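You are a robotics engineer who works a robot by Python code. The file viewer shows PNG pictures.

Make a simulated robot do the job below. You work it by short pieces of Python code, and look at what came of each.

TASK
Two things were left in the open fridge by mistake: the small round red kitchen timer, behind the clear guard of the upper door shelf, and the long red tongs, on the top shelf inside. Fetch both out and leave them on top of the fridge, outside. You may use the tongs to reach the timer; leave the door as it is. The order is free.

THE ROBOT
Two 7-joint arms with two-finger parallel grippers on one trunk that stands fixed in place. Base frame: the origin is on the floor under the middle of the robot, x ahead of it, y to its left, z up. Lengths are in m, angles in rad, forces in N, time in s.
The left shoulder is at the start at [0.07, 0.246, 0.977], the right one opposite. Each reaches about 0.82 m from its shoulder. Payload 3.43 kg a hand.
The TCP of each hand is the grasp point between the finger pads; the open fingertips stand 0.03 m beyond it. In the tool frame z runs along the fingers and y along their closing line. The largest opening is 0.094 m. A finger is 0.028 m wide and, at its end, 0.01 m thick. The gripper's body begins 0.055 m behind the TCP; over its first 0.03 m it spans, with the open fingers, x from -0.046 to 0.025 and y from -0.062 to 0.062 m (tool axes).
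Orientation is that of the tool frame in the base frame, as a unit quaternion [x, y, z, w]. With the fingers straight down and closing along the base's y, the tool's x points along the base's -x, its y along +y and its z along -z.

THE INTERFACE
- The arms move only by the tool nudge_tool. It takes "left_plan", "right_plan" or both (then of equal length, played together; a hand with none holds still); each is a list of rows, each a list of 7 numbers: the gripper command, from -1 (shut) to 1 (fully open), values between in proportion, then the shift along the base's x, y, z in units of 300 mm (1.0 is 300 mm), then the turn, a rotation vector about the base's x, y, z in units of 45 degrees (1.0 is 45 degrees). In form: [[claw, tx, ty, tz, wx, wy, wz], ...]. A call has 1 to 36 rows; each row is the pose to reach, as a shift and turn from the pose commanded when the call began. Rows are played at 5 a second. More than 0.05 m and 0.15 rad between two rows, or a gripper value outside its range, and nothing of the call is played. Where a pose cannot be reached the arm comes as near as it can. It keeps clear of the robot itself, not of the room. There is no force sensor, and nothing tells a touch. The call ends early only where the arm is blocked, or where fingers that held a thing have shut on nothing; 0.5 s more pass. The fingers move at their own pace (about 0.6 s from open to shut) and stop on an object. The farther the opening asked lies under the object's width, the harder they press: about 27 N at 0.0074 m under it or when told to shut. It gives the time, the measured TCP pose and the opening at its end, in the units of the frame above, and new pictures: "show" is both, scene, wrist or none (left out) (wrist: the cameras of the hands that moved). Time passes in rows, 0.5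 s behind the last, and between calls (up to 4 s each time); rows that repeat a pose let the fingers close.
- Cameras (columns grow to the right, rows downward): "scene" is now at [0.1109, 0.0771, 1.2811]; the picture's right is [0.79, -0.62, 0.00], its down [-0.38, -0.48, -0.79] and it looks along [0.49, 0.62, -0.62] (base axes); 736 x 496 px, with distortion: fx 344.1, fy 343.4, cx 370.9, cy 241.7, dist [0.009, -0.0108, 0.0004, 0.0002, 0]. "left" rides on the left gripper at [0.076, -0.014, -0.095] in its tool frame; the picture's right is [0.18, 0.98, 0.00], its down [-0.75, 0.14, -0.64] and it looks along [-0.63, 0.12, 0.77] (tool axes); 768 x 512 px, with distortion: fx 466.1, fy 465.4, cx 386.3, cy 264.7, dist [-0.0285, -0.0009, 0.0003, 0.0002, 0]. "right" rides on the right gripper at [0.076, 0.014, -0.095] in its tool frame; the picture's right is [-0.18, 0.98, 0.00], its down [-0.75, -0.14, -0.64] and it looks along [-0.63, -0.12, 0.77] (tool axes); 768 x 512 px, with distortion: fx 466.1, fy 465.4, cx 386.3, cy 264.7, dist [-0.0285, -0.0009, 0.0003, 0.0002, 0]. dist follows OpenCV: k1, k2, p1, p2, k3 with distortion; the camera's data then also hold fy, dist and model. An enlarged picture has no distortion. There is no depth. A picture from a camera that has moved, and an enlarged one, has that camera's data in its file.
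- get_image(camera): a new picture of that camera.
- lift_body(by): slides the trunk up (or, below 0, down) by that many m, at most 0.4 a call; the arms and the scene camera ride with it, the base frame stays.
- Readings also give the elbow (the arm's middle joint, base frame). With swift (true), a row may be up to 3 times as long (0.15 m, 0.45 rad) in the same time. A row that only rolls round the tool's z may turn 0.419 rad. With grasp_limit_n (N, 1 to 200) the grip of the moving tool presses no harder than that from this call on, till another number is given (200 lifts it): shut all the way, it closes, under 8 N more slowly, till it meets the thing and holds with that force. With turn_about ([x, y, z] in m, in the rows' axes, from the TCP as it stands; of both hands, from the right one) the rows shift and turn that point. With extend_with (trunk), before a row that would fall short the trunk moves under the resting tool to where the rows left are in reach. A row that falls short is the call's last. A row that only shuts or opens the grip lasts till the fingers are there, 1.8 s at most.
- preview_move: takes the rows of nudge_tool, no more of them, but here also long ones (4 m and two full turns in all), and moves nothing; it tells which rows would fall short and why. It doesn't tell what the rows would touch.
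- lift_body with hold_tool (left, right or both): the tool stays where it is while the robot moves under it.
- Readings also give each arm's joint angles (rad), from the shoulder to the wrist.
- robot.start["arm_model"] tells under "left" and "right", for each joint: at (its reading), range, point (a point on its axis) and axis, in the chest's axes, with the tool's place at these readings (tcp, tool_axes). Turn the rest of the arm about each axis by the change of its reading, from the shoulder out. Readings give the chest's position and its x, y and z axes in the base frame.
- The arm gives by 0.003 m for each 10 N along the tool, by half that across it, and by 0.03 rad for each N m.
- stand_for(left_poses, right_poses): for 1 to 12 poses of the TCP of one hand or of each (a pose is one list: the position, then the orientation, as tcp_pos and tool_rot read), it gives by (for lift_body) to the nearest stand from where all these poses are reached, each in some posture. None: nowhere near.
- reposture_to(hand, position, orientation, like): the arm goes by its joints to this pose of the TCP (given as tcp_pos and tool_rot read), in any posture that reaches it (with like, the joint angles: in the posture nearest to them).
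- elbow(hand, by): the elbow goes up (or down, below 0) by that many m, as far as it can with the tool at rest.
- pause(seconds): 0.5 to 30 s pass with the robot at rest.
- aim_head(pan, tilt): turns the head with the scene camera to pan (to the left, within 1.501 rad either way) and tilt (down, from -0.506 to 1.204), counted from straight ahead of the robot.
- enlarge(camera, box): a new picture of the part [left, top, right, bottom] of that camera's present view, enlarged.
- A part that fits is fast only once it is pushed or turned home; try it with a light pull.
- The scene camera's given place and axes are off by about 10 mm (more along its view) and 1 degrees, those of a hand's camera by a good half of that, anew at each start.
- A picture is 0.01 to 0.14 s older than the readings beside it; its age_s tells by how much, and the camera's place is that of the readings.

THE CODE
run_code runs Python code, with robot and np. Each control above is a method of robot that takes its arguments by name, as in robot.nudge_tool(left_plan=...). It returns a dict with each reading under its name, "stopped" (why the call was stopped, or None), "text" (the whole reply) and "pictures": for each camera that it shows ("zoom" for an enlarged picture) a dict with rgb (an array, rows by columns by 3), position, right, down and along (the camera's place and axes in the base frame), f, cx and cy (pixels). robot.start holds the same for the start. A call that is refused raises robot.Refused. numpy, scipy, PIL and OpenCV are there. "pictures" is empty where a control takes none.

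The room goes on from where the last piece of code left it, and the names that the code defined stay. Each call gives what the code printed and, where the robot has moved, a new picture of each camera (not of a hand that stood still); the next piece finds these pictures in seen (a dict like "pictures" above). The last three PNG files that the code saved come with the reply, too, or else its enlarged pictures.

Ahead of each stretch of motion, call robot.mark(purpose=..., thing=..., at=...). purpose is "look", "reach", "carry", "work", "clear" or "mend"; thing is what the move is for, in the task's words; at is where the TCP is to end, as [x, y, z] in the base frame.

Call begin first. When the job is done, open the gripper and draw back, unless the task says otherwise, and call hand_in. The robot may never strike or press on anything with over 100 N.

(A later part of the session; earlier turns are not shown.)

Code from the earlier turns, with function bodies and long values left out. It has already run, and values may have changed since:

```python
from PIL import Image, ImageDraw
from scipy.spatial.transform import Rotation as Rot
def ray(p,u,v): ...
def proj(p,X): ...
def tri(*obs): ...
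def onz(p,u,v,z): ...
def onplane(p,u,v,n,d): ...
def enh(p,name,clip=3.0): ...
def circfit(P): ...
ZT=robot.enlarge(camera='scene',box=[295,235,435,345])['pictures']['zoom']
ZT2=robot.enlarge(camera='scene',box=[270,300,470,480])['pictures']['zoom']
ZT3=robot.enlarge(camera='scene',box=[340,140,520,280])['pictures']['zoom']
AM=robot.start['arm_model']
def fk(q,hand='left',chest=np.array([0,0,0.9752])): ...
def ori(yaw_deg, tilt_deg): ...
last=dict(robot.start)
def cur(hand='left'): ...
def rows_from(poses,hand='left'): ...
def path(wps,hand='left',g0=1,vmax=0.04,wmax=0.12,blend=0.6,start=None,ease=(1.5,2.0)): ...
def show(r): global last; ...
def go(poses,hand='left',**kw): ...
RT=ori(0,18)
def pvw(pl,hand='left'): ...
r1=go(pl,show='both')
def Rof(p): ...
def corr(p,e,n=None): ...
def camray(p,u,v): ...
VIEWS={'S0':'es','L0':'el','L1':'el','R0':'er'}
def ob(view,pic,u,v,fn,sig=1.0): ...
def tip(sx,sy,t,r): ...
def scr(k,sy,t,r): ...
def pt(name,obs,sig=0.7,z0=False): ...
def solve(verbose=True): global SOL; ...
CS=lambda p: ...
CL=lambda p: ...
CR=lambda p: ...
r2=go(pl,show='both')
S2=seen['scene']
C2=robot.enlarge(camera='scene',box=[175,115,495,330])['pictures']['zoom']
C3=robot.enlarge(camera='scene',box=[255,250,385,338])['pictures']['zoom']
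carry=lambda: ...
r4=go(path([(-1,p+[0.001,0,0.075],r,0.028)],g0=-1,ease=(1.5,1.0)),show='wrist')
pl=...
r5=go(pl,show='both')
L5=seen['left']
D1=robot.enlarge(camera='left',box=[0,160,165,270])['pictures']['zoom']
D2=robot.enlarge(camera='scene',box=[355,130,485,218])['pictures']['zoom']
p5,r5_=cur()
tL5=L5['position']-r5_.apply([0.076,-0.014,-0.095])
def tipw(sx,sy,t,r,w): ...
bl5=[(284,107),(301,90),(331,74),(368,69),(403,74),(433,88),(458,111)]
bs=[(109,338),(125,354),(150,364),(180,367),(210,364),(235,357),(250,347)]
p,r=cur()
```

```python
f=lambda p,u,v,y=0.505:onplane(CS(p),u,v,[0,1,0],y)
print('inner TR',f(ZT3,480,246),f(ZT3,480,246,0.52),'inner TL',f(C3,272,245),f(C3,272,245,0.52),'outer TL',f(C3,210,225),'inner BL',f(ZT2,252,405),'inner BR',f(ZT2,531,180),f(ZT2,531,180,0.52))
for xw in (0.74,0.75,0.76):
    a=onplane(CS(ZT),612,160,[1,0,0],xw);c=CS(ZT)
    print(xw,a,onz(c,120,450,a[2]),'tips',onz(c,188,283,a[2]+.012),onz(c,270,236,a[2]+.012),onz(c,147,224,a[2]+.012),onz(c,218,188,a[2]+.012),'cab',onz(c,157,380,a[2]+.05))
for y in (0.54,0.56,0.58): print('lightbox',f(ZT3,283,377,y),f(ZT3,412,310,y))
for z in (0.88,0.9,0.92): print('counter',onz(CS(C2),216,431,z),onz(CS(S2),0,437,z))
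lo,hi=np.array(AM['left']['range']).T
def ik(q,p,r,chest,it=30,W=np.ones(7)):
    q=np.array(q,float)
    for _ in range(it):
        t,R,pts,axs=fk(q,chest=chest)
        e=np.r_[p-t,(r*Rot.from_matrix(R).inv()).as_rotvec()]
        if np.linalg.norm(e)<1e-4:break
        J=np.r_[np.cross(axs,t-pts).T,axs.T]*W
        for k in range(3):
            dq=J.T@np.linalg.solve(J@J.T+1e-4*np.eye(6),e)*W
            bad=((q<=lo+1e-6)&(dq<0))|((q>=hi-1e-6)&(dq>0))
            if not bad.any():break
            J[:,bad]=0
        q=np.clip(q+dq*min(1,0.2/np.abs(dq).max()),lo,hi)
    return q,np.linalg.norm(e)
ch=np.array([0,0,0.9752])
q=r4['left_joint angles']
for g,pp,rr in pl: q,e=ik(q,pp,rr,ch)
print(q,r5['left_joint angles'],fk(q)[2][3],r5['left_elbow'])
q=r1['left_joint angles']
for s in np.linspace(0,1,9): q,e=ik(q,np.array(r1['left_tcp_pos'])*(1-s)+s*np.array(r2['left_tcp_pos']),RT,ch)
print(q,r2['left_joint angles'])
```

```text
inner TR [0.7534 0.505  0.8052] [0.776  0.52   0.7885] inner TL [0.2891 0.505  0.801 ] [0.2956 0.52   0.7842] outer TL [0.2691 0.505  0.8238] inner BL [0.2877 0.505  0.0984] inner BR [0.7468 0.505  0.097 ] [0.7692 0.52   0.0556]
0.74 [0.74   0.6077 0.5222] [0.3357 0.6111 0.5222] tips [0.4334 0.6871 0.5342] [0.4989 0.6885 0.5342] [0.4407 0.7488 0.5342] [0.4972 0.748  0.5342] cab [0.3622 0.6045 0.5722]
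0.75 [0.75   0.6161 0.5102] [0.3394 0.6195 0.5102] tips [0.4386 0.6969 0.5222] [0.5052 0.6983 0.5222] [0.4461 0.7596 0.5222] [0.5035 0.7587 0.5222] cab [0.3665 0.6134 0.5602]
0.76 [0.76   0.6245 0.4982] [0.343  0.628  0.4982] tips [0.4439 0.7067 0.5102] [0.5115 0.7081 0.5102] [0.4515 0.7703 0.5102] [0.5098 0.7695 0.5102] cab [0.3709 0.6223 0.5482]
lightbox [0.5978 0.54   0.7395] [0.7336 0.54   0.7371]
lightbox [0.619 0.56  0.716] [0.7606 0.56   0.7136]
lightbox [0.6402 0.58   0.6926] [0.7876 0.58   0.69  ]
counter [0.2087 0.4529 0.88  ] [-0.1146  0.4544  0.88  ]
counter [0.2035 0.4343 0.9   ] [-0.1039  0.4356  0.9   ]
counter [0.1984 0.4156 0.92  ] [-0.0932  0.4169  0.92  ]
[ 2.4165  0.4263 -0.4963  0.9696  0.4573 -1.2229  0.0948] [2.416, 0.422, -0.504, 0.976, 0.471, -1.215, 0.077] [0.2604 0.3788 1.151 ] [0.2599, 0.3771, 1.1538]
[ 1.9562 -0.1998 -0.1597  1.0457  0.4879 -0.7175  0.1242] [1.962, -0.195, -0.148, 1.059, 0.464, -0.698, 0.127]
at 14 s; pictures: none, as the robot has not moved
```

```python
BOX={'lwall':([0.25,0.503,0],[0.292,1.02,0.85]),'rwall':([0.748,0.503,0],[0.792,1.02,0.85]),'top':([0.25,0.503,0.80],[0.792,1.02,0.85]),
'shelf':([0.29,0.612,0.50],[0.75,0.98,0.517]),'light':([0.59,0.53,0.72],[0.75,0.75,0.8]),'counter':([-1,0.42,0],[0.207,1,0.92]),
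'dshelf':([0.643,-0.02,0.65],[0.745,0.42,0.72]),'door':([0.735,-0.07,0.05],[0.8,0.47,0.85]),'timer':([0.55,0.573,0.85],[0.617,0.639,0.91])}
def clear(q,chest,skip=()):
    t,R,pts,axs=fk(q,chest=chest); S,E,Wr=pts[1],pts[3],pts[5]
    parts={'upper':([S+(E-S)*s for s in np.linspace(0,1,8)],0.055),'elbow':([E],0.075),'fore':([E+(Wr-E)*s for s in np.linspace(0,1,14)],0.055),'wrist':([Wr],0.06),'flange':([t-R[:,2]*0.12],0.05)}
    out=[]
    for n,(P,rad) in parts.items():
        P=np.array(P)
        for b,(l,h) in BOX.items():
            if b in skip: continue
            out.append((round(float(np.linalg.norm(np.maximum(0,np.maximum(np.array(l)-P,P-np.array(h))),axis=1).min()-rad),3),n,b))
    return sorted(out)[:2]
for gy in (0.79,0.82):
  for tilt in (35,42):
    for dz in (-0.18,-0.24,-0.30):
        chest=ch+[0,0,dz]; best=[]
        for q3 in np.arange(-0.6,-2.3,-0.15):
            q,e=ik([1.7,0.4,q3,0.8,1.2,-1.0,0],np.array([0.474,gy,0.548]),ori(90,tilt),chest,80,W=np.array([1,1,0,1,1,1,1.]))
            if e<1e-3: best.append((clear(q,chest),np.round(q,2).tolist(),np.round(fk(q,chest=chest)[2][3],3).tolist()))
        print(gy,tilt,dz,max(best) if best else None)
```

```text
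0.79 35 -0.18 ([(0.023, 'fore', 'lwall'), (0.026, 'fore', 'top')], [1.3, 0.4, -1.65, 0.77, 1.91, -1.13, 0.81], [0.317, 0.385, 0.73])
0.79 35 -0.24 ([(0.031, 'fore', 'lwall'), (0.036, 'wrist', 'top')], [1.44, 0.37, -1.65, 0.84, 1.83, -1.2, 0.76], [0.327, 0.379, 0.704])
0.79 35 -0.3 ([(0.032, 'fore', 'lwall'), (0.036, 'wrist', 'top')], [1.59, 0.37, -1.65, 0.84, 1.72, -1.26, 0.76], [0.329, 0.379, 0.683])
0.79 42 -0.18 ([(0.037, 'fore', 'lwall'), (0.041, 'fore', 'top')], [1.26, 0.31, -1.65, 0.88, 1.83, -0.99, 0.78], [0.325, 0.363, 0.717])
0.79 42 -0.24 ([(0.046, 'fore', 'lwall'), (0.051, 'wrist', 'top')], [1.4, 0.29, -1.65, 0.95, 1.77, -1.05, 0.72], [0.336, 0.357, 0.692])
0.79 42 -0.3 ([(0.048, 'fore', 'lwall'), (0.051, 'wrist', 'top')], [1.66, 0.28, -1.5, 0.97, 1.43, -1.0, 0.71], [0.339, 0.356, 0.696])
0.82 35 -0.18 ([(-0.024, 'fore', 'lwall'), (-0.015, 'upper', 'counter')], [1.42, 0.62, -1.35, 0.42, 1.41, -1.05, 0.96], [0.285, 0.439, 0.756])
0.82 35 -0.24 ([(-0.007, 'fore', 'lwall'), (-0.002, 'upper', 'counter')], [1.52, 0.56, -1.5, 0.55, 1.55, -1.14, 0.88], [0.299, 0.425, 0.722])
0.82 35 -0.3 ([(-0.006, 'fore', 'lwall'), (-0.001, 'upper', 'counter')], [1.61, 0.56, -1.65, 0.55, 1.67, -1.28, 0.88], [0.3, 0.425, 0.686])
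0.82 42 -0.18 ([(0.007, 'fore', 'lwall'), (0.012, 'fore', 'top')], [1.42, 0.49, -1.35, 0.63, 1.32, -0.86, 0.89], [0.308, 0.408, 0.753])
0.82 42 -0.24 ([(0.018, 'fore', 'lwall'), (0.023, 'upper', 'counter')], [1.5, 0.44, -1.5, 0.73, 1.49, -0.97, 0.8], [0.318, 0.396, 0.715])
0.82 42 -0.3 ([(0.02, 'fore', 'lwall'), (0.025, 'upper', 'counter')], [1.56, 0.43, -1.65, 0.75, 1.62, -1.11, 0.78], [0.32, 0.395, 0.675])
at 14 s; pictures: none, as the robot has not moved
```

```python
def sim(q,pl,chest,skip=(),pr=True):
    worst=(9,)
    for g,pp,rr in pl:
        q,e=ik(q,pp,rr,chest); c=clear(q,chest,skip); worst=min(worst,c[0])
        if pr: print(np.round(pp,3),np.round(q,2),np.round(fk(q,chest=chest)[2][3],3),c[0],'ERR' if e>1e-3 else '')
    return q,worst
p,r=cur(); RG=ori(90,42)
Pf=np.array([0.475,0.44,0.96])
plA=path([(1,p+[-0.008,-0.004,0.075],r,0.03),(1,[0.54,0.54,0.985],ori(48,26)),(1,Pf,RG)],wmax=0.135)
q,w=sim(last['left_joint angles'],plA,ch)
chest=ch+[0,0,-0.27]
Gg=np.array([0.474,0.80,0.548])
plB=path([(1,[0.474,0.66,0.615],RG),(1,Gg+[0,-0.02,0.04],RG),(1,Gg,RG)],start=(Pf+[0,0,-0.27],RG))
print('in'); q2,w=sim(q,plB,chest)
print('back from best'); qb,e=ik([1.55,0.3,-1.6,0.9,1.6,-1.0,0.72],Gg,RG,chest,80,W=np.array([1,1,0,1,1,1,1.]))
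qe,w=sim(qb,plB[::-1],chest)
```

```text
[0.58  0.603 0.907] [ 2.41  0.42 -0.5   1.02  0.46 -1.15  0.05] [0.262 0.377 1.15 ] (0.061, 'flange', 'timer') 
[0.577 0.602 0.933] [ 2.44  0.41 -0.51  1.    0.46 -1.21  0.08] [0.257 0.375 1.158] (0.087, 'flange', 'timer') 
[0.573 0.599 0.958] [ 2.48  0.39 -0.52  0.99  0.47 -1.27  0.12] [0.251 0.371 1.166] (0.112, 'flange', 'timer') 
[0.567 0.589 0.973] [ 2.54  0.33 -0.56  1.08  0.46 -1.23  0.18] [0.243 0.355 1.182] (0.125, 'upper', 'counter') 
[0.557 0.572 0.978] [ 2.6   0.23 -0.6   1.22  0.45 -1.13  0.26] [0.235 0.329 1.2  ] (0.127, 'upper', 'counter') 
[0.548 0.555 0.982] [ 2.63  0.12 -0.64  1.36  0.45 -1.04  0.36] [0.229 0.299 1.213] (0.127, 'upper', 'counter') 
[0.538 0.537 0.983] [ 2.65  0.01 -0.67  1.47  0.46 -0.97  0.46] [0.227 0.267 1.22 ] (0.127, 'upper', 'counter') 
[0.528 0.521 0.98 ] [ 2.65 -0.11 -0.7   1.57  0.47 -0.92  0.58] [0.227 0.232 1.22 ] (0.127, 'upper', 'counter') 
[0.517 0.505 0.976] [ 2.63 -0.23 -0.73  1.65  0.48 -0.89  0.71] [0.229 0.198 1.214] (0.127, 'upper', 'counter') 
[0.507 0.489 0.972] [ 2.6  -0.35 -0.75  1.72  0.5  -0.89  0.85] [0.232 0.166 1.203] (0.127, 'upper', 'counter') 
[0.496 0.472 0.968] [ 2.63 -0.4  -0.69  1.77  0.36 -0.89  1.1 ] [0.224 0.151 1.203] (0.127, 'upper', 'counter') 
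[0.486 0.456 0.964] [ 2.68 -0.4  -0.58  1.8   0.18 -0.93  1.4 ] [0.213 0.148 1.209] (0.127, 'upper', 'counter') 
[0.478 0.444 0.961] [ 2.71 -0.4  -0.51  1.82  0.07 -0.99  1.62] [0.207 0.147 1.212] (0.127, 'upper', 'counter') 
[0.475 0.44  0.96 ] [ 2.72 -0.4  -0.49  1.83  0.05 -1.01  1.68] [0.206 0.146 1.212] (0.127, 'upper', 'counter') 
in
[0.475 0.452 0.686] [ 2.7  -0.38 -0.52  1.82  0.03 -0.98  1.67] [0.211 0.153 0.942] (0.083, 'flange', 'top') 
[0.475 0.486 0.674] [ 2.65 -0.31 -0.57  1.81 -0.02 -0.91  1.63] [0.225 0.174 0.941] (0.054, 'flange', 'top') 
[0.475 0.523 0.662] [ 2.59 -0.23 -0.62  1.77 -0.07 -0.84  1.59] [0.239 0.198 0.937] (0.028, 'flange', 'top') 
[0.474 0.56  0.649] [ 2.54 -0.14 -0.67  1.72 -0.11 -0.78  1.55] [0.252 0.224 0.931] (0.011, 'wrist', 'top') 
[0.474 0.597 0.636] [ 2.49 -0.05 -0.71  1.65 -0.15 -0.73  1.51] [0.264 0.252 0.922] (-0.02, 'wrist', 'top') 
[0.474 0.634 0.624] [ 2.44  0.05 -0.73  1.57 -0.17 -0.7   1.47] [0.273 0.281 0.911] (-0.028, 'fore', 'top') 
[0.474 0.671 0.613] [ 2.39  0.16 -0.75  1.47 -0.19 -0.69  1.42] [0.278 0.312 0.897] (-0.037, 'fore', 'top') 
[0.474 0.709 0.604] [ 2.34  0.27 -0.75  1.34 -0.2  -0.7   1.38] [0.281 0.344 0.881] (-0.042, 'fore', 'top') 
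[0.474 0.747 0.595] [ 2.29  0.39 -0.74  1.19 -0.2  -0.72  1.34] [0.28  0.375 0.86 ] (-0.048, 'fore', 'top') 
[0.474 0.779 0.578] [ 2.21  0.5  -0.7   1.03 -0.19 -0.75  1.3 ] [0.28  0.402 0.833] (-0.043, 'fore', 'top') 
[0.474 0.795 0.556] [ 2.13  0.57 -0.67  0.93 -0.18 -0.75  1.29] [0.281 0.417 0.81 ] (-0.029, 'fore', 'top') 
[0.474 0.8   0.548] [ 2.1   0.59 -0.65  0.9  -0.18 -0.75  1.29] [0.281 0.422 0.801] (-0.021, 'fore', 'top') 
back from best
[0.474 0.8   0.548] [ 1.51  0.33 -1.6   0.9   1.63 -1.04  0.73] [0.334 0.368 0.69 ] (0.04, 'fore', 'lwall') 
[0.474 0.795 0.556] [ 1.53  0.31 -1.61  0.93  1.63 -1.05  0.71] [0.337 0.362 0.695] (0.043, 'wrist', 'top') 
[0.474 0.779 0.578] [ 1.57  0.23 -1.62  1.03  1.63 -1.08  0.68] [0.345 0.342 0.706] (0.021, 'wrist', 'top') 
[0.474 0.747 0.595] [ 1.6   0.11 -1.63  1.19  1.63 -1.09  0.64] [0.354 0.307 0.715] (0.004, 'wrist', 'top') 
[0.474 0.709 0.604] [ 1.61 -0.03 -1.64  1.34  1.63 -1.1   0.62] [0.36  0.267 0.719] (-0.005, 'wrist', 'top') 
[0.474 0.671 0.613] [ 1.62 -0.16 -1.65  1.46  1.63 -1.12  0.62] [0.36  0.23  0.722] (-0.014, 'wrist', 'top') 
[0.474 0.634 0.624] [ 1.63 -0.28 -1.67  1.57  1.61 -1.15  0.64] [0.356 0.195 0.725] (-0.025, 'wrist', 'top') 
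[0.474 0.597 0.636] [ 1.64 -0.39 -1.69  1.65  1.58 -1.19  0.68] [0.348 0.163 0.729] (-0.02, 'wrist', 'top') 
[0.474 0.56  0.649] [ 1.33 -0.4  -2.09  1.72  1.97 -1.57  0.79] [0.342 0.157 0.653] (0.011, 'wrist', 'top') 
[0.475 0.523 0.662] [ 1.18 -0.4  -2.3   1.77  2.15 -1.8   0.92] [0.332 0.153 0.62 ] (0.028, 'flange', 'top') 
[0.475 0.486 0.674] [ 1.09 -0.4  -2.48  1.81  2.28 -2.01  1.05] [0.324 0.151 0.599] (0.054, 'flange', 'top') 
[0.475 0.452 0.686] [ 1.07 -0.4  -2.57  1.8   2.34 -2.13  1.14] [0.321 0.148 0.596] (0.075, 'flange', 'top') ERR
at 14 s; pictures: none, as the robot has not moved
```

```python
p,r=cur()
def mkA(): return [(1,p,r)]+path([(1,p+[-0.008,-0.004,0.07],r,0.03),(1,[0.54,0.53,0.975],ori(45,25)),(1,[0.485,0.435,0.93],ori(70,33)),(1,[0.475,0.44,0.85],RG)],wmax=0.135)
plA=mkA()
q,w=sim(last['left_joint angles'],plA,ch)
print(pvw(plA))
```

```text
[0.58  0.604 0.898] [ 2.39  0.42 -0.5   1.03  0.45 -1.12  0.04] [0.264 0.378 1.147] (0.052, 'flange', 'timer') 
[0.579 0.603 0.907] [ 2.41  0.42 -0.5   1.02  0.46 -1.15  0.05] [0.262 0.377 1.15 ] (0.061, 'flange', 'timer') 
[0.577 0.602 0.932] [ 2.44  0.41 -0.51  1.01  0.46 -1.21  0.08] [0.257 0.375 1.158] (0.086, 'flange', 'timer') 
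[0.572 0.597 0.956] [ 2.49  0.39 -0.53  1.01  0.47 -1.25  0.12] [0.25  0.369 1.168] (0.11, 'flange', 'timer') 
[0.564 0.582 0.968] [ 2.55  0.31 -0.57  1.13  0.46 -1.19  0.18] [0.241 0.349 1.187] (0.123, 'flange', 'timer') 
[0.554 0.56  0.972] [ 2.62  0.19 -0.61  1.3   0.45 -1.07  0.26] [0.232 0.318 1.206] (0.127, 'upper', 'counter') 
[0.542 0.536 0.972] [ 2.66  0.07 -0.63  1.45  0.45 -0.98  0.36] [0.225 0.283 1.219] (0.127, 'upper', 'counter') 
[0.529 0.511 0.965] [ 2.68 -0.07 -0.65  1.6   0.47 -0.89  0.47] [0.221 0.244 1.224] (0.127, 'upper', 'counter') 
[0.514 0.485 0.954] [ 2.68 -0.21 -0.65  1.73  0.49 -0.82  0.59] [0.219 0.203 1.222] (0.127, 'upper', 'counter') 
[0.499 0.46  0.941] [ 2.67 -0.35 -0.65  1.84  0.52 -0.79  0.72] [0.217 0.163 1.212] (0.127, 'upper', 'counter') 
[0.487 0.441 0.925] [ 2.69 -0.4  -0.57  1.91  0.36 -0.74  0.99] [0.21  0.148 1.211] (0.127, 'upper', 'counter') 
[0.482 0.437 0.902] [ 2.66 -0.4  -0.51  1.94  0.18 -0.71  1.28] [0.218 0.146 1.205] (0.127, 'upper', 'counter') 
[0.478 0.438 0.876] [ 2.59 -0.4  -0.48  1.93  0.04 -0.71  1.55] [0.234 0.146 1.194] (0.127, 'upper', 'counter') 
[0.476 0.44  0.857] [ 2.53 -0.4  -0.47  1.92 -0.03 -0.73  1.74] [0.248 0.146 1.183] (0.122, 'flange', 'top') 
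[0.475 0.44  0.85 ] [ 2.51 -0.4  -0.47  1.91 -0.05 -0.74  1.8 ] [0.252 0.145 1.178] (0.119, 'flange', 'top') 
every row is in reach
at 14 s; pictures: scene
```

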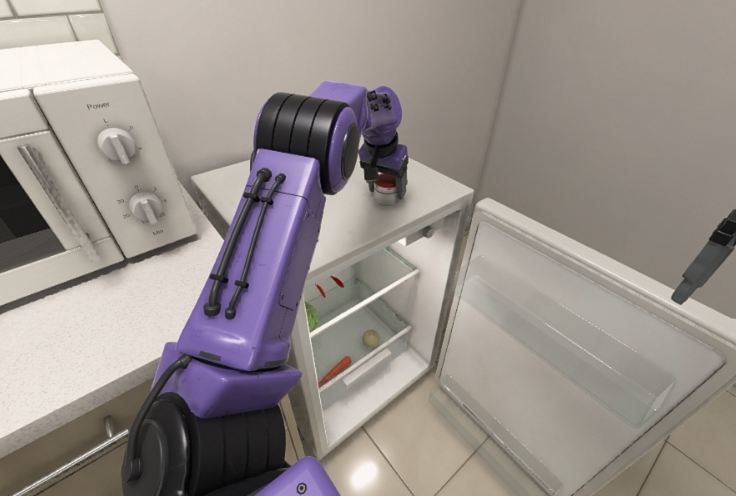

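```python
p,r=cur()
up=p+[-0.012,-0.006,0.072]
robot.mark(purpose='clear',thing='kitchen timer',at=list(map(float,up)))
r7=go([(1,p,r)]+path([(1,up,r,0.032)],ease=(1.5,1.0)),show='both')
assert r7['stopped'] is None and r7['left_gripper_width']>0.09
Image.fromarray(r7['pictures']['left']['rgb']).save('a.png')
plA=path([(1,[0.54,0.53,0.972],ori(45,25)),(1,[0.485,0.435,0.93],ori(70,33)),(1,[0.475,0.44,0.85],RG)],wmax=0.135)
t=pvw(plA);print(t); assert 'every row' in t
robot.mark(purpose='reach',thing='tongs',at=[0.475,0.44,0.85])
r8=go(plA,show='both')
```

```text
clock: 16.8
left_tcp_pos: [0.5688, 0.5992, 0.9669]
left_tool_rot: [-0.211, 0.965, 0.033, 0.153]
left_gripper_width: 0.0937
left_joint angles: [2.496, 0.401, -0.518, 0.981, 0.468, -1.307, 0.126]
left_elbow: [0.2477, 0.3715, 1.1725]
right_tcp_pos: [0.4917, 0.0095, 1.067]
right_tool_rot: [-0.001, 1.0, 0.001, 0.0]
right_gripper_width: 0.0941
right_joint angles: [2.377, 0.072, 1.208, 1.077, 1.648, 2.161, -2.971]
right_elbow: [0.2809, -0.2404, 1.1791]
left joints allow a turn about the tool's z of: [3.665, -2.967]
trunk travel left (down, up): [-0.557, 0.283]
chest position: [-0.0, -0.0, 0.9752]
chest axes: [[1.0, 0.0, -0.0001], [0.0, 1.0, -0.0002], [0.0001, 0.0002, 1.0]]
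head pan, tilt: [0.902, 0.665]
every row is in reach
clock: 20.4
left_tcp_pos: [0.4734, 0.4389, 0.8492]
left_tool_rot: [0.662, -0.658, -0.254, -0.254]
left_gripper_width: 0.0937
left_joint angles: [2.613, -0.141, -0.272, 1.913, -0.489, -0.878, 2.19]
left_elbow: [0.241, 0.2143, 1.2097]
right_tcp_pos: [0.4917, 0.0094, 1.0671]
right_tool_rot: [-0.001, 1.0, 0.001, 0.0]
right_gripper_width: 0.0941
right_joint angles: [2.377, 0.072, 1.208, 1.077, 1.648, 2.161, -2.971]
right_elbow: [0.2813, -0.239, 1.1793]
left joints allow a turn about the tool's z of: [6.109, -0.698]
trunk travel left (down, up): [-0.557, 0.283]
chest position: [-0.0, -0.0001, 0.9753]
chest axes: [[1.0, 0.0, -0.0001], [0.0, 1.0, -0.0001], [0.0001, 0.0001, 1.0]]
head pan, tilt: [0.902, 0.665]
at 20 s; pictures: scene, left, a.png
```

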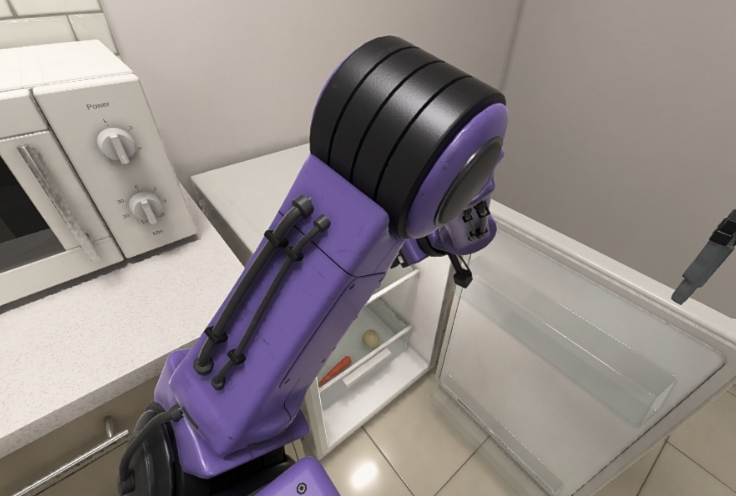

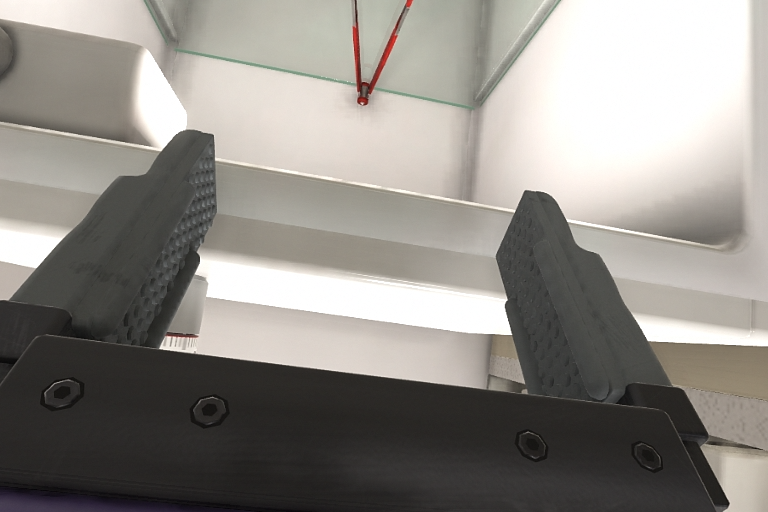

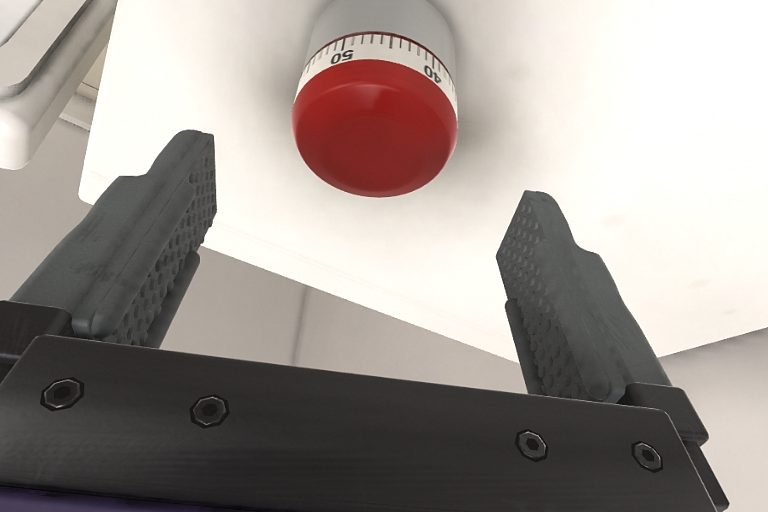

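```python
L8=seen['left']
E1=robot.enlarge(camera='left',box=[285,0,465,120])['pictures']['zoom']
E2=robot.enlarge(camera='left',box=[120,0,570,300])['pictures']['zoom']
for z in (0.50,0.515,0.53): print(z,onz(CL(L8),363,103,z+0.01),onz(CL(L8),176,50,z),onz(CL(L8),473,108,z))
print('edge',[onplane(CL(L8),u,v,[0,1,0],0.505) for u,v in [(360,186),(360,240),(360,315)]])
robot.mark(purpose='reach',thing='tongs',at=[0.474,0.439,0.585])
r9=robot.lift_body(by=-0.265); show(r9)
```

```text
0.5 [0.4633 1.0202 0.51  ] [0.7468 0.9858 0.5   ] [0.2918 0.9858 0.5   ]
0.515 [0.4642 0.9908 0.525 ] [0.7361 0.9586 0.515 ] [0.2996 0.9586 0.515 ]
0.53 [0.465  0.9614 0.54  ] [0.7254 0.9314 0.53  ] [0.3074 0.9314 0.53  ]
edge [array([0.4745, 0.505 , 0.8095]), array([0.4713, 0.505 , 0.8322]), array([0.4671, 0.505 , 0.8625])]
clock: 24.2
left_tcp_pos: [0.4746, 0.4383, 0.5865]
left_tool_rot: [0.661, -0.659, -0.254, -0.253]
left_gripper_width: 0.0937
left_joint angles: [2.616, -0.141, -0.272, 1.913, -0.485, -0.881, 2.185]
left_elbow: [0.2391, 0.2135, 0.9468]
right_tcp_pos: [0.4927, 0.009, 0.803]
right_tool_rot: [-0.001, 1.0, 0.001, 0.0]
right_gripper_width: 0.0941
right_joint angles: [2.377, 0.07, 1.208, 1.07, 1.644, 2.168, -2.976]
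right_elbow: [0.2785, -0.2389, 0.9144]
trunk travel left (down, up): [-0.292, 0.548]
chest position: [0.0007, -0.0001, 0.7111]
chest axes: [[1.0, 0.0, -0.0001], [0.0, 1.0, 0.0], [0.0001, 0.0, 1.0]]
head pan, tilt: [0.902, 0.665]
at 24 s; pictures: scene, right, left, 059_zoom.png, 060_zoom.png
```

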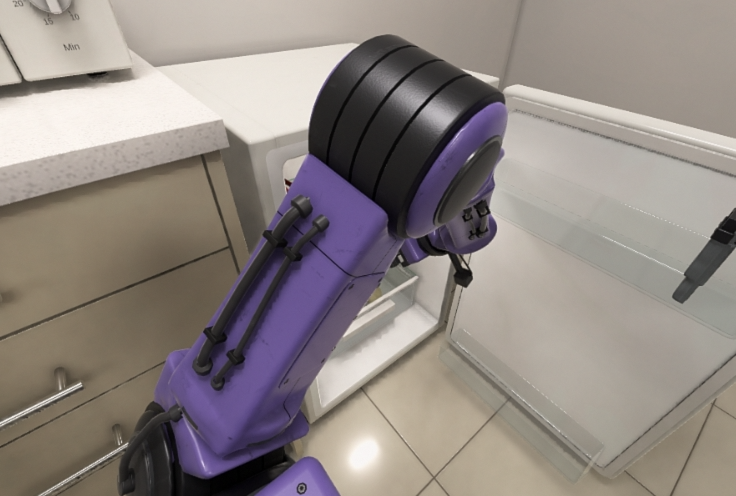

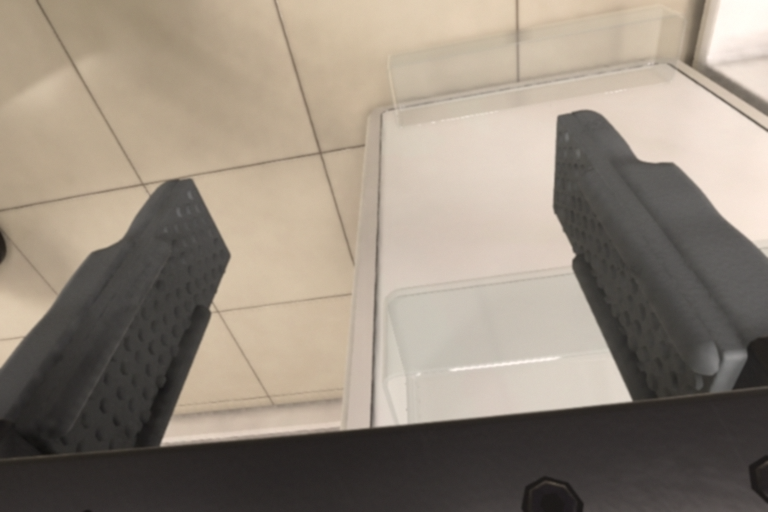

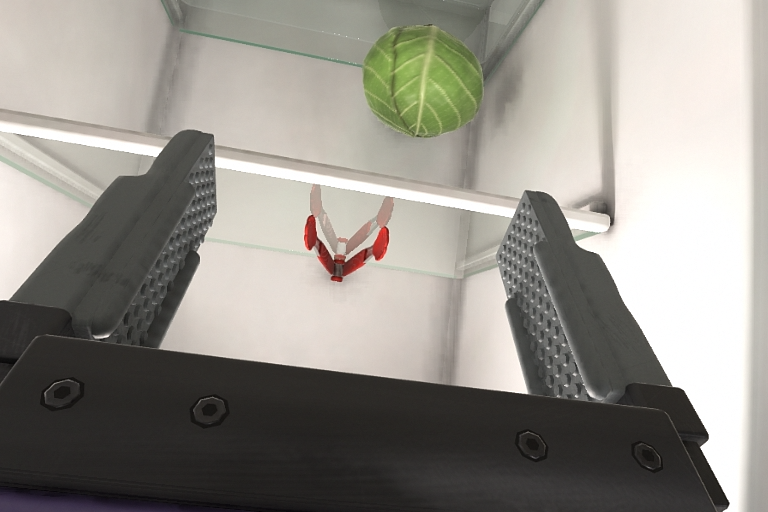

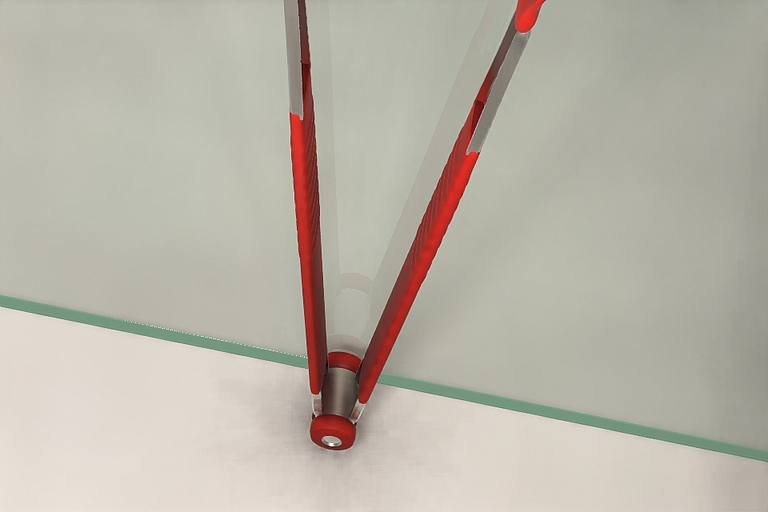

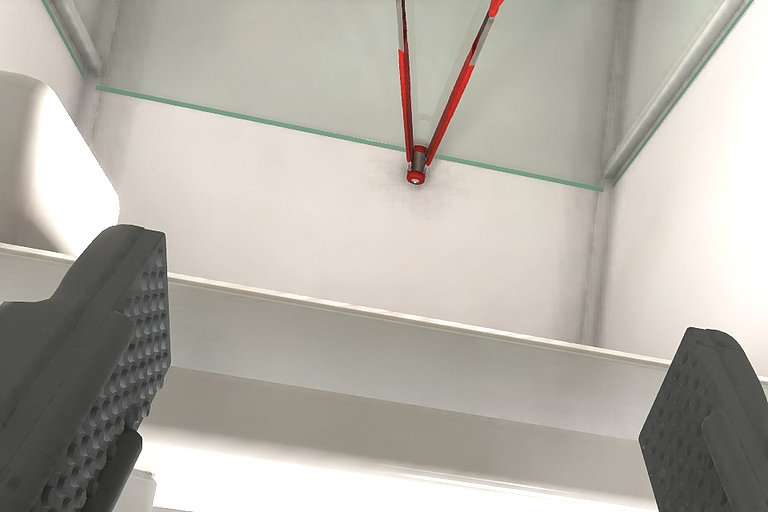

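```python
L9=seen['left'];S9=seen['scene']
F1=robot.enlarge(camera='left',box=[245,155,455,295])['pictures']['zoom']
F2=robot.enlarge(camera='left',box=[430,165,640,305])['pictures']['zoom']
F3=robot.enlarge(camera='scene',box=[380,170,530,300])['pictures']['zoom']
```

```text
at 24 s; pictures: 063_zoom.png, 064_zoom.png, 065_zoom.png
```

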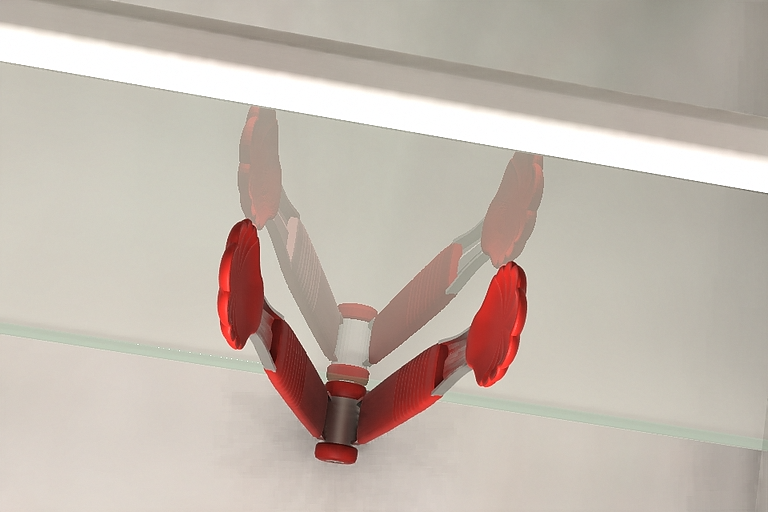

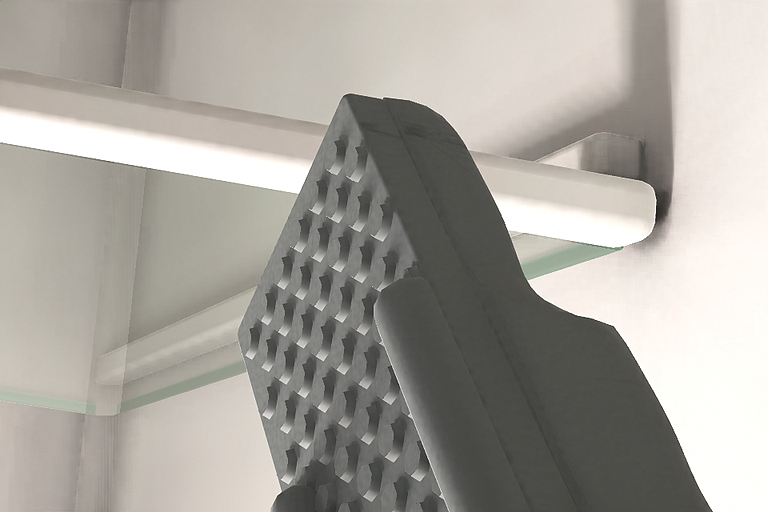

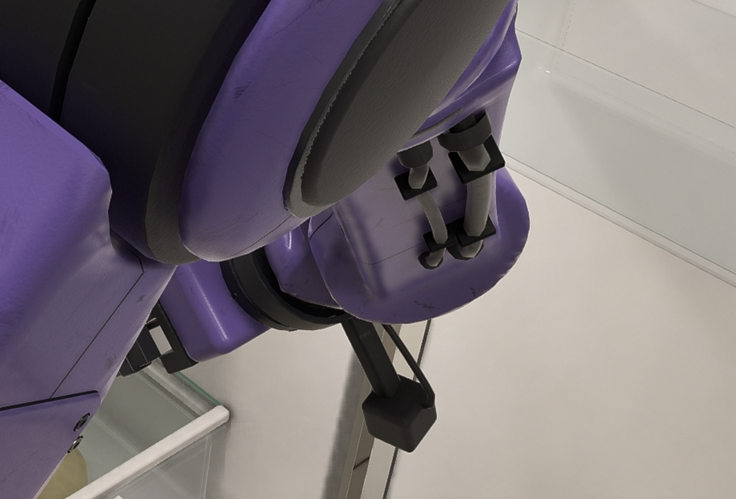

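```python
e1,f1=CL(E1),CL(F1)
print('hinge top',tri((e1,331,441),(f1,335,463)))
print('hinge bot front',tri((e1,345,352),(f1,347,382)))
print('grip R top',tri((e1,297,116),(f1,270,371)))
print('grip L top',tri((e1,473,153),(f1,437,395)))
print('shelf back L',tri((CL(E2),602,190),(CL(F2),86,413)))
c3=CS(C3)
print('tip R',tri((f1,233,283),(c3,500,211)),'tip L',tri((f1,512,323),(c3,397,269)))
print('head root L',tri((e1,522,32),(c3,347,192)),tri((e1,522,32),(f1,467,364)))
for z in (0.505,0.51,0.515,0.52):
    print(z,'contact',onz(f1,249,222,z),onz(f1,508,263,z),onz(f1,347,381,z),'lip',onz(f1,400,133,z+.003),onz(CS(ZT),400,277,z+.003))
print(L9['position'], L9['position']-cur()[1].apply([0.076,-0.014,-0.095]))
# camera housing extent as the scene camera sees it
for uv in [(412,452),(437,410),(364,405),(372,435),(400,378)]: print(uv,onplane(CS(F3),*uv,[1,0,0],0.472)-cur()[0],onplane(CS(F3),*uv,[1,0,0],0.49)-cur()[0])
```

```text
hinge top (array([0.4666, 0.9544, 0.5441]), [0.0004, 0.0004])
hinge bot front (array([0.4666, 0.9485, 0.5139]), [0.0005, 0.0005])
grip R top (array([0.4926, 0.7964, 0.536 ]), [0.0005, 0.0005])
grip L top (array([0.4447, 0.7963, 0.5357]), [0.0005, 0.0005])
shelf back L (array([0.2992, 0.9625, 0.514 ]), [0.0018, 0.0018])
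tip R (array([0.5009, 0.6902, 0.5324]), [0.0013, 0.0013]) tip L (array([0.4371, 0.6917, 0.5307]), [0.0023, 0.0023])
head root L (array([0.4408, 0.7479, 0.536 ]), [0.001, 0.001]) (array([0.4412, 0.7501, 0.5331]), [0.0011, 0.0011])
0.505 contact [0.5033 0.75   0.505 ] [0.4352 0.7494 0.505 ] [0.4656 1.0072 0.505 ] lip [0.4721 0.6396 0.508 ] [0.5589 0.6248 0.508 ]
0.51 contact [0.5023 0.7283 0.51  ] [0.4377 0.7277 0.51  ] [0.4665 0.9727 0.51  ] lip [0.4727 0.623  0.513 ] [0.556  0.6213 0.513 ]
0.515 contact [0.5013 0.7066 0.515 ] [0.4401 0.7061 0.515 ] [0.4675 0.9382 0.515 ] lip [0.4734 0.6063 0.518 ] [0.5531 0.6177 0.518 ]
0.52 contact [0.5004 0.685  0.52  ] [0.4425 0.6844 0.52  ] [0.4684 0.9036 0.52  ] lip [0.474  0.5896 0.523 ] [0.5501 0.6142 0.523 ]
[0.4882 0.3183 0.6067] [0.4738 0.4383 0.587 ]
(412, 452) [-0.0026 -0.1593  0.0297] [ 0.0154 -0.1492  0.0099]
(437, 410) [-0.0026 -0.1654  0.0592] [ 0.0154 -0.1557  0.0409]
(364, 405) [-0.0026 -0.1316  0.0364] [ 0.0154 -0.1202  0.0169]
(372, 435) [-0.0026 -0.1387  0.0236] [ 0.0154 -0.1277  0.0035]
(400, 378) [-0.0026 -0.1456  0.0625] [ 0.0154 -0.1349  0.0443]
at 24 s; pictures: none, as the robot has not moved
```

```python
print('counter',tri((CS(S9),222,118),(CS(C2),216,431)),'fridge TL',tri((CS(S9),251,143),(CS(C2),243,392)))
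chest=np.array(last['chest position'])
for ye in (0.58,0.60,0.62):
    pl=path([(1,[0.469,ye,0.572],RG)])
    q,w=sim(last['left_joint angles'],pl,chest,pr=False); print(ye,np.round(q,2),fk(q,chest=chest)[2][3],clear(q,chest),pvw(pl))
    for q3 in np.arange(-0.7,-1.9,-0.15):
        q[2]=q3; q,e=ik(q,np.array([0.469,ye,0.572]),RG,chest,60,W=np.array([1,1,0,1,1,1,1.]))
        qf,w=sim(q,path([(1,[0.469,0.785,0.568],RG),(1,[0.469,0.80,0.548],RG)],start=(np.array([0.469,ye,0.572]),RG)),chest,pr=False)
        print('   ',np.round(q,2),np.round(fk(q,chest=chest)[2][3],3),round(e,3),clear(q,chest)[0],'->',np.round(fk(qf,chest=chest)[2][3],3),w)
```

```text
counter (array([0.2023, 0.4281, 0.9065]), [0.0005, 0.0005]) fridge TL (array([0.2546, 0.5144, 0.8396]), [0.0009, 0.0009])
0.58 [ 2.51  0.13 -0.5   1.74 -0.69 -0.72  2.  ] [0.26   0.2986 0.9259] [(0.037, 'fore', 'top'), (0.04, 'wrist', 'top')] every row is in reach
    [ 2.35 -0.1  -0.7   1.74 -0.14 -0.56  1.55] [0.293 0.236 0.899] 0.0 (0.04, 'wrist', 'top') -> [0.283 0.42  0.808] (-0.037, 'fore', 'top')
    [ 2.22 -0.23 -0.85  1.74  0.32 -0.55  1.2 ] [0.31  0.202 0.87 ] 0.0 (0.04, 'wrist', 'top') -> [0.305 0.399 0.792] (-0.021, 'fore', 'top')
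    [ 2.09 -0.33 -1.    1.74  0.71 -0.61  0.95] [0.323 0.177 0.838] 0.0 (0.04, 'wrist', 'top') -> [0.32  0.384 0.772] (-0.007, 'fore', 'top')
    [ 1.96 -0.39 -1.15  1.74  1.01 -0.7   0.79] [0.332 0.16  0.805] 0.0 (0.04, 'wrist', 'top') -> [0.329 0.374 0.752] (0.007, 'fore', 'top')
    [ 1.82 -0.4  -1.3   1.7   1.24 -0.81  0.71] [0.342 0.159 0.772] 0.01 (0.036, 'wrist', 'top') -> [0.334 0.369 0.733] (0.017, 'fore', 'top')
    [ 1.69 -0.4  -1.45  1.68  1.43 -0.93  0.68] [0.347 0.16  0.739] 0.017 (0.033, 'wrist', 'top') -> [0.334 0.368 0.732] (0.018, 'fore', 'top')
    [ 1.55 -0.4  -1.6   1.67  1.61 -1.06  0.67] [0.349 0.16  0.706] 0.019 (0.032, 'wrist', 'top') -> [0.331 0.368 0.666] (0.028, 'wrist', 'top')
    [ 1.41 -0.4  -1.75  1.68  1.78 -1.19  0.69] [0.346 0.16  0.673] 0.015 (0.034, 'wrist', 'top') -> [0.331 0.367 0.666] (0.028, 'wrist', 'top')
0.6 [ 2.5   0.18 -0.51  1.7  -0.7  -0.71  1.96] [0.2603 0.3126 0.9217] [(0.023, 'fore', 'top'), (0.032, 'wrist', 'top')] every row is in reach
    [ 2.35 -0.03 -0.7   1.7  -0.21 -0.56  1.57] [0.292 0.256 0.899] 0.0 (0.031, 'fore', 'top') -> [0.28  0.423 0.81 ] (-0.039, 'fore', 'top')
    [ 2.23 -0.16 -0.85  1.7   0.26 -0.54  1.21] [0.312 0.222 0.872] 0.0 (0.032, 'wrist', 'top') -> [0.303 0.401 0.794] (-0.022, 'fore', 'top')
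    [ 2.09 -0.26 -1.    1.7   0.67 -0.59  0.94] [0.327 0.197 0.84 ] 0.0 (0.032, 'wrist', 'top') -> [0.319 0.385 0.774] (-0.007, 'fore', 'top')
    [ 1.96 -0.33 -1.15  1.7   0.99 -0.68  0.77] [0.337 0.179 0.807] 0.0 (0.032, 'wrist', 'top') -> [0.328 0.375 0.753] (0.006, 'fore', 'top')
    [ 1.82 -0.37 -1.3   1.7   1.24 -0.8   0.68] [0.344 0.167 0.774] 0.0 (0.032, 'wrist', 'top') -> [0.334 0.369 0.733] (0.017, 'fore', 'top')
    [ 1.69 -0.4  -1.45  1.7   1.45 -0.92  0.65] [0.347 0.161 0.74 ] 0.0 (0.032, 'wrist', 'top') -> [0.336 0.365 0.714] (0.027, 'fore', 'top')
    [ 1.55 -0.4  -1.6   1.69  1.63 -1.05  0.64] [0.349 0.16  0.706] 0.001 (0.032, 'wrist', 'top') -> [0.336 0.365 0.695] (0.028, 'wrist', 'top')
    [ 1.41 -0.39 -1.75  1.7   1.8  -1.18  0.66] [0.347 0.163 0.672] 0.0 (0.032, 'wrist', 'top') -> [0.333 0.366 0.676] (0.028, 'wrist', 'top')
0.62 [ 2.49  0.23 -0.53  1.65 -0.71 -0.71  1.93] [0.2601 0.3267 0.9169] [(0.008, 'fore', 'top'), (0.027, 'wrist', 'top')] every row is in reach
    [ 2.35  0.04 -0.7   1.65 -0.27 -0.57  1.58] [0.291 0.277 0.899] 0.0 (0.018, 'fore', 'top') -> [0.277 0.425 0.811] (-0.041, 'fore', 'top')
    [ 2.23 -0.09 -0.85  1.65  0.2  -0.53  1.22] [0.313 0.242 0.873] 0.0 (0.024, 'fore', 'top') -> [0.301 0.403 0.796] (-0.024, 'fore', 'top')
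    [ 2.09 -0.19 -1.    1.65  0.63 -0.58  0.94] [0.329 0.216 0.842] 0.0 (0.027, 'wrist', 'top') -> [0.318 0.386 0.775] (-0.009, 'fore', 'top')
    [ 1.96 -0.26 -1.15  1.65  0.97 -0.67  0.76] [0.341 0.198 0.809] 0.0 (0.027, 'wrist', 'top') -> [0.328 0.375 0.754] (0.005, 'fore', 'top')
    [ 1.82 -0.31 -1.3   1.65  1.24 -0.79  0.66] [0.348 0.186 0.775] 0.0 (0.027, 'wrist', 'top') -> [0.334 0.369 0.734] (0.016, 'fore', 'top')
    [ 1.69 -0.33 -1.45  1.65  1.45 -0.91  0.62] [0.352 0.179 0.74 ] 0.0 (0.027, 'wrist', 'top') -> [0.336 0.366 0.714] (0.027, 'fore', 'top')
    [ 1.55 -0.34 -1.6   1.65  1.64 -1.04  0.62] [0.353 0.178 0.706] 0.0 (0.027, 'wrist', 'top') -> [0.336 0.365 0.694] (0.027, 'wrist', 'top')
    [ 1.41 -0.33 -1.75  1.65  1.82 -1.18  0.64] [0.352 0.181 0.671] 0.0 (0.027, 'wrist', 'top') -> [0.333 0.366 0.675] (0.027, 'wrist', 'top')
at 24 s; pictures: scene
```

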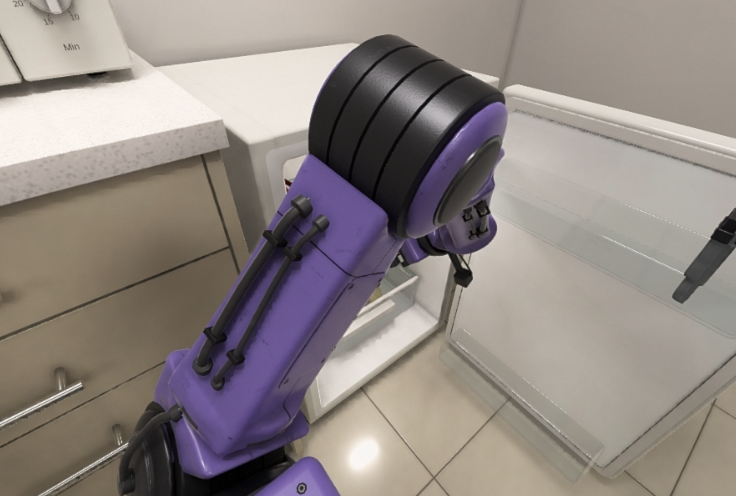

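```python
BOX['counter']=([-1,0.425,0],[0.205,1,0.91])
pl=path([(1,[0.469,0.59,0.568],RG,0.035)])
t=pvw(pl);print(t); assert 'every row' in t
robot.mark(purpose='reach',thing='tongs',at=[0.469,0.80,0.549])
r10=go(pl,show='both')
q=last['left_joint angles'];chest=np.array(last['chest position'])
pts=fk(q,chest=chest)[2];print(pts[[1,3,5]],clear(q,chest))
u=pts[5]-pts[1];n=np.cross(u,[0,0,1]);n/=np.linalg.norm(n);print('inward by',(pts[3]-pts[1])@n)
```

```text
every row is in reach
clock: 26.0
left_tcp_pos: [0.4702, 0.5907, 0.5663]
left_tool_rot: [0.661, -0.66, -0.253, -0.253]
left_gripper_width: 0.0937
left_joint angles: [2.485, 0.159, -0.504, 1.712, -0.698, -0.707, 1.988]
left_elbow: [0.2645, 0.3032, 0.9206]
right_tcp_pos: [0.4924, 0.0092, 0.8025]
right_tool_rot: [-0.001, 1.0, 0.001, 0.0]
right_gripper_width: 0.0941
right_joint angles: [2.375, 0.072, 1.21, 1.073, 1.644, 2.164, -2.972]
right_elbow: [0.2788, -0.2374, 0.9157]
left joints allow a turn about the tool's z of: [5.411, -2.269]
trunk travel left (down, up): [-0.292, 0.548]
chest position: [0.0005, -0.0009, 0.7119]
chest axes: [[1.0, 0.0, -0.0001], [0.0, 1.0, -0.0001], [0.0001, 0.0001, 1.0]]
head pan, tilt: [0.902, 0.665]
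[[0.0704 0.2453 0.712 ]
 [0.2641 0.3053 0.9209]
 [0.4703 0.4623 0.7075]] [(0.033, 'fore', 'top'), (0.041, 'wrist', 'top')]
inward by 0.03965677605437085
at 26 s; pictures: scene, left
```

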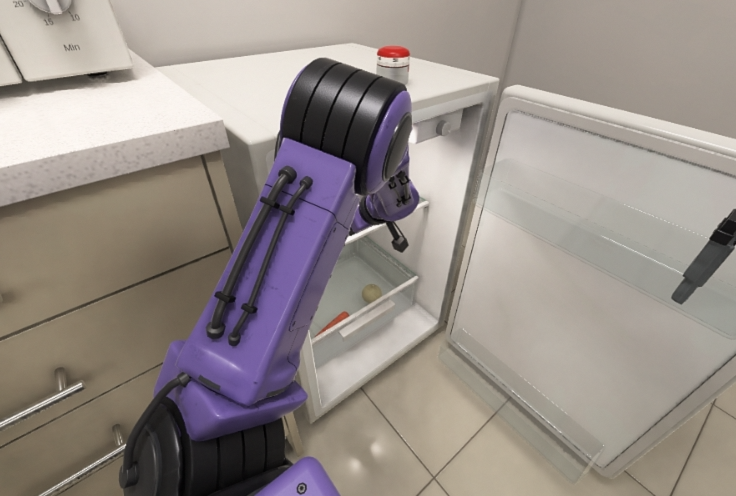

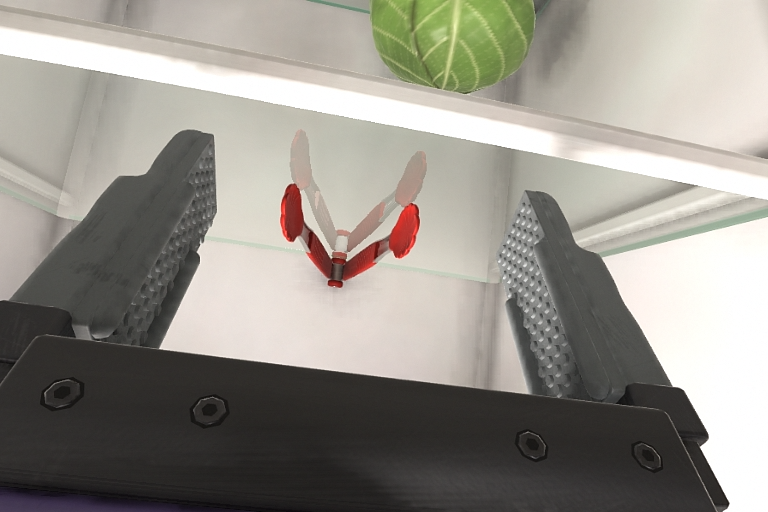

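```python
L10=seen['left'];S10=seen['scene']
G1=robot.enlarge(camera='left',box=[220,120,490,300])['pictures']['zoom']
robot.mark(purpose='reach',thing='tongs',at=[0.469,0.80,0.549])
r11=robot.elbow(hand='left',by=-0.09); show(r11)
q=last['left_joint angles'];chest=np.array(last['chest position'])
pts=fk(q,chest=chest)[2];print(pts[[1,3,5]],clear(q,chest))
```

```text
clock: 27.4
left_tcp_pos: [0.4698, 0.5908, 0.5677]
left_tool_rot: [-0.659, 0.661, 0.257, 0.253]
left_gripper_width: 0.0937
left_joint angles: [2.632, 0.487, -0.281, 1.712, -1.072, -1.047, 2.285]
left_elbow: [0.2175, 0.3906, 0.9135]
left hand out of reach, approached as far as the arm can: row 1
right_tcp_pos: [0.4922, 0.0092, 0.8026]
right_tool_rot: [-0.001, 1.0, 0.001, -0.001]
right_gripper_width: 0.0941
right_joint angles: [2.377, 0.068, 1.21, 1.07, 1.644, 2.168, -2.976]
right_elbow: [0.2796, -0.2416, 0.9141]
trunk travel left (down, up): [-0.292, 0.548]
chest position: [0.0014, -0.0009, 0.7112]
chest axes: [[1.0, -0.0003, -0.0012], [0.0004, 1.0, 0.0011], [0.0012, -0.0011, 1.0]]
head pan, tilt: [0.902, 0.665]
stopped (left hand): the arm was blocked; the commanded pose is now the measured one
[[0.0713 0.2453 0.7113]
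 [0.2191 0.3881 0.9175]
 [0.4715 0.4619 0.7087]] [(-0.035, 'elbow', 'counter'), (-0.015, 'fore', 'counter')]
at 27 s; pictures: scene, 073_zoom.png
```

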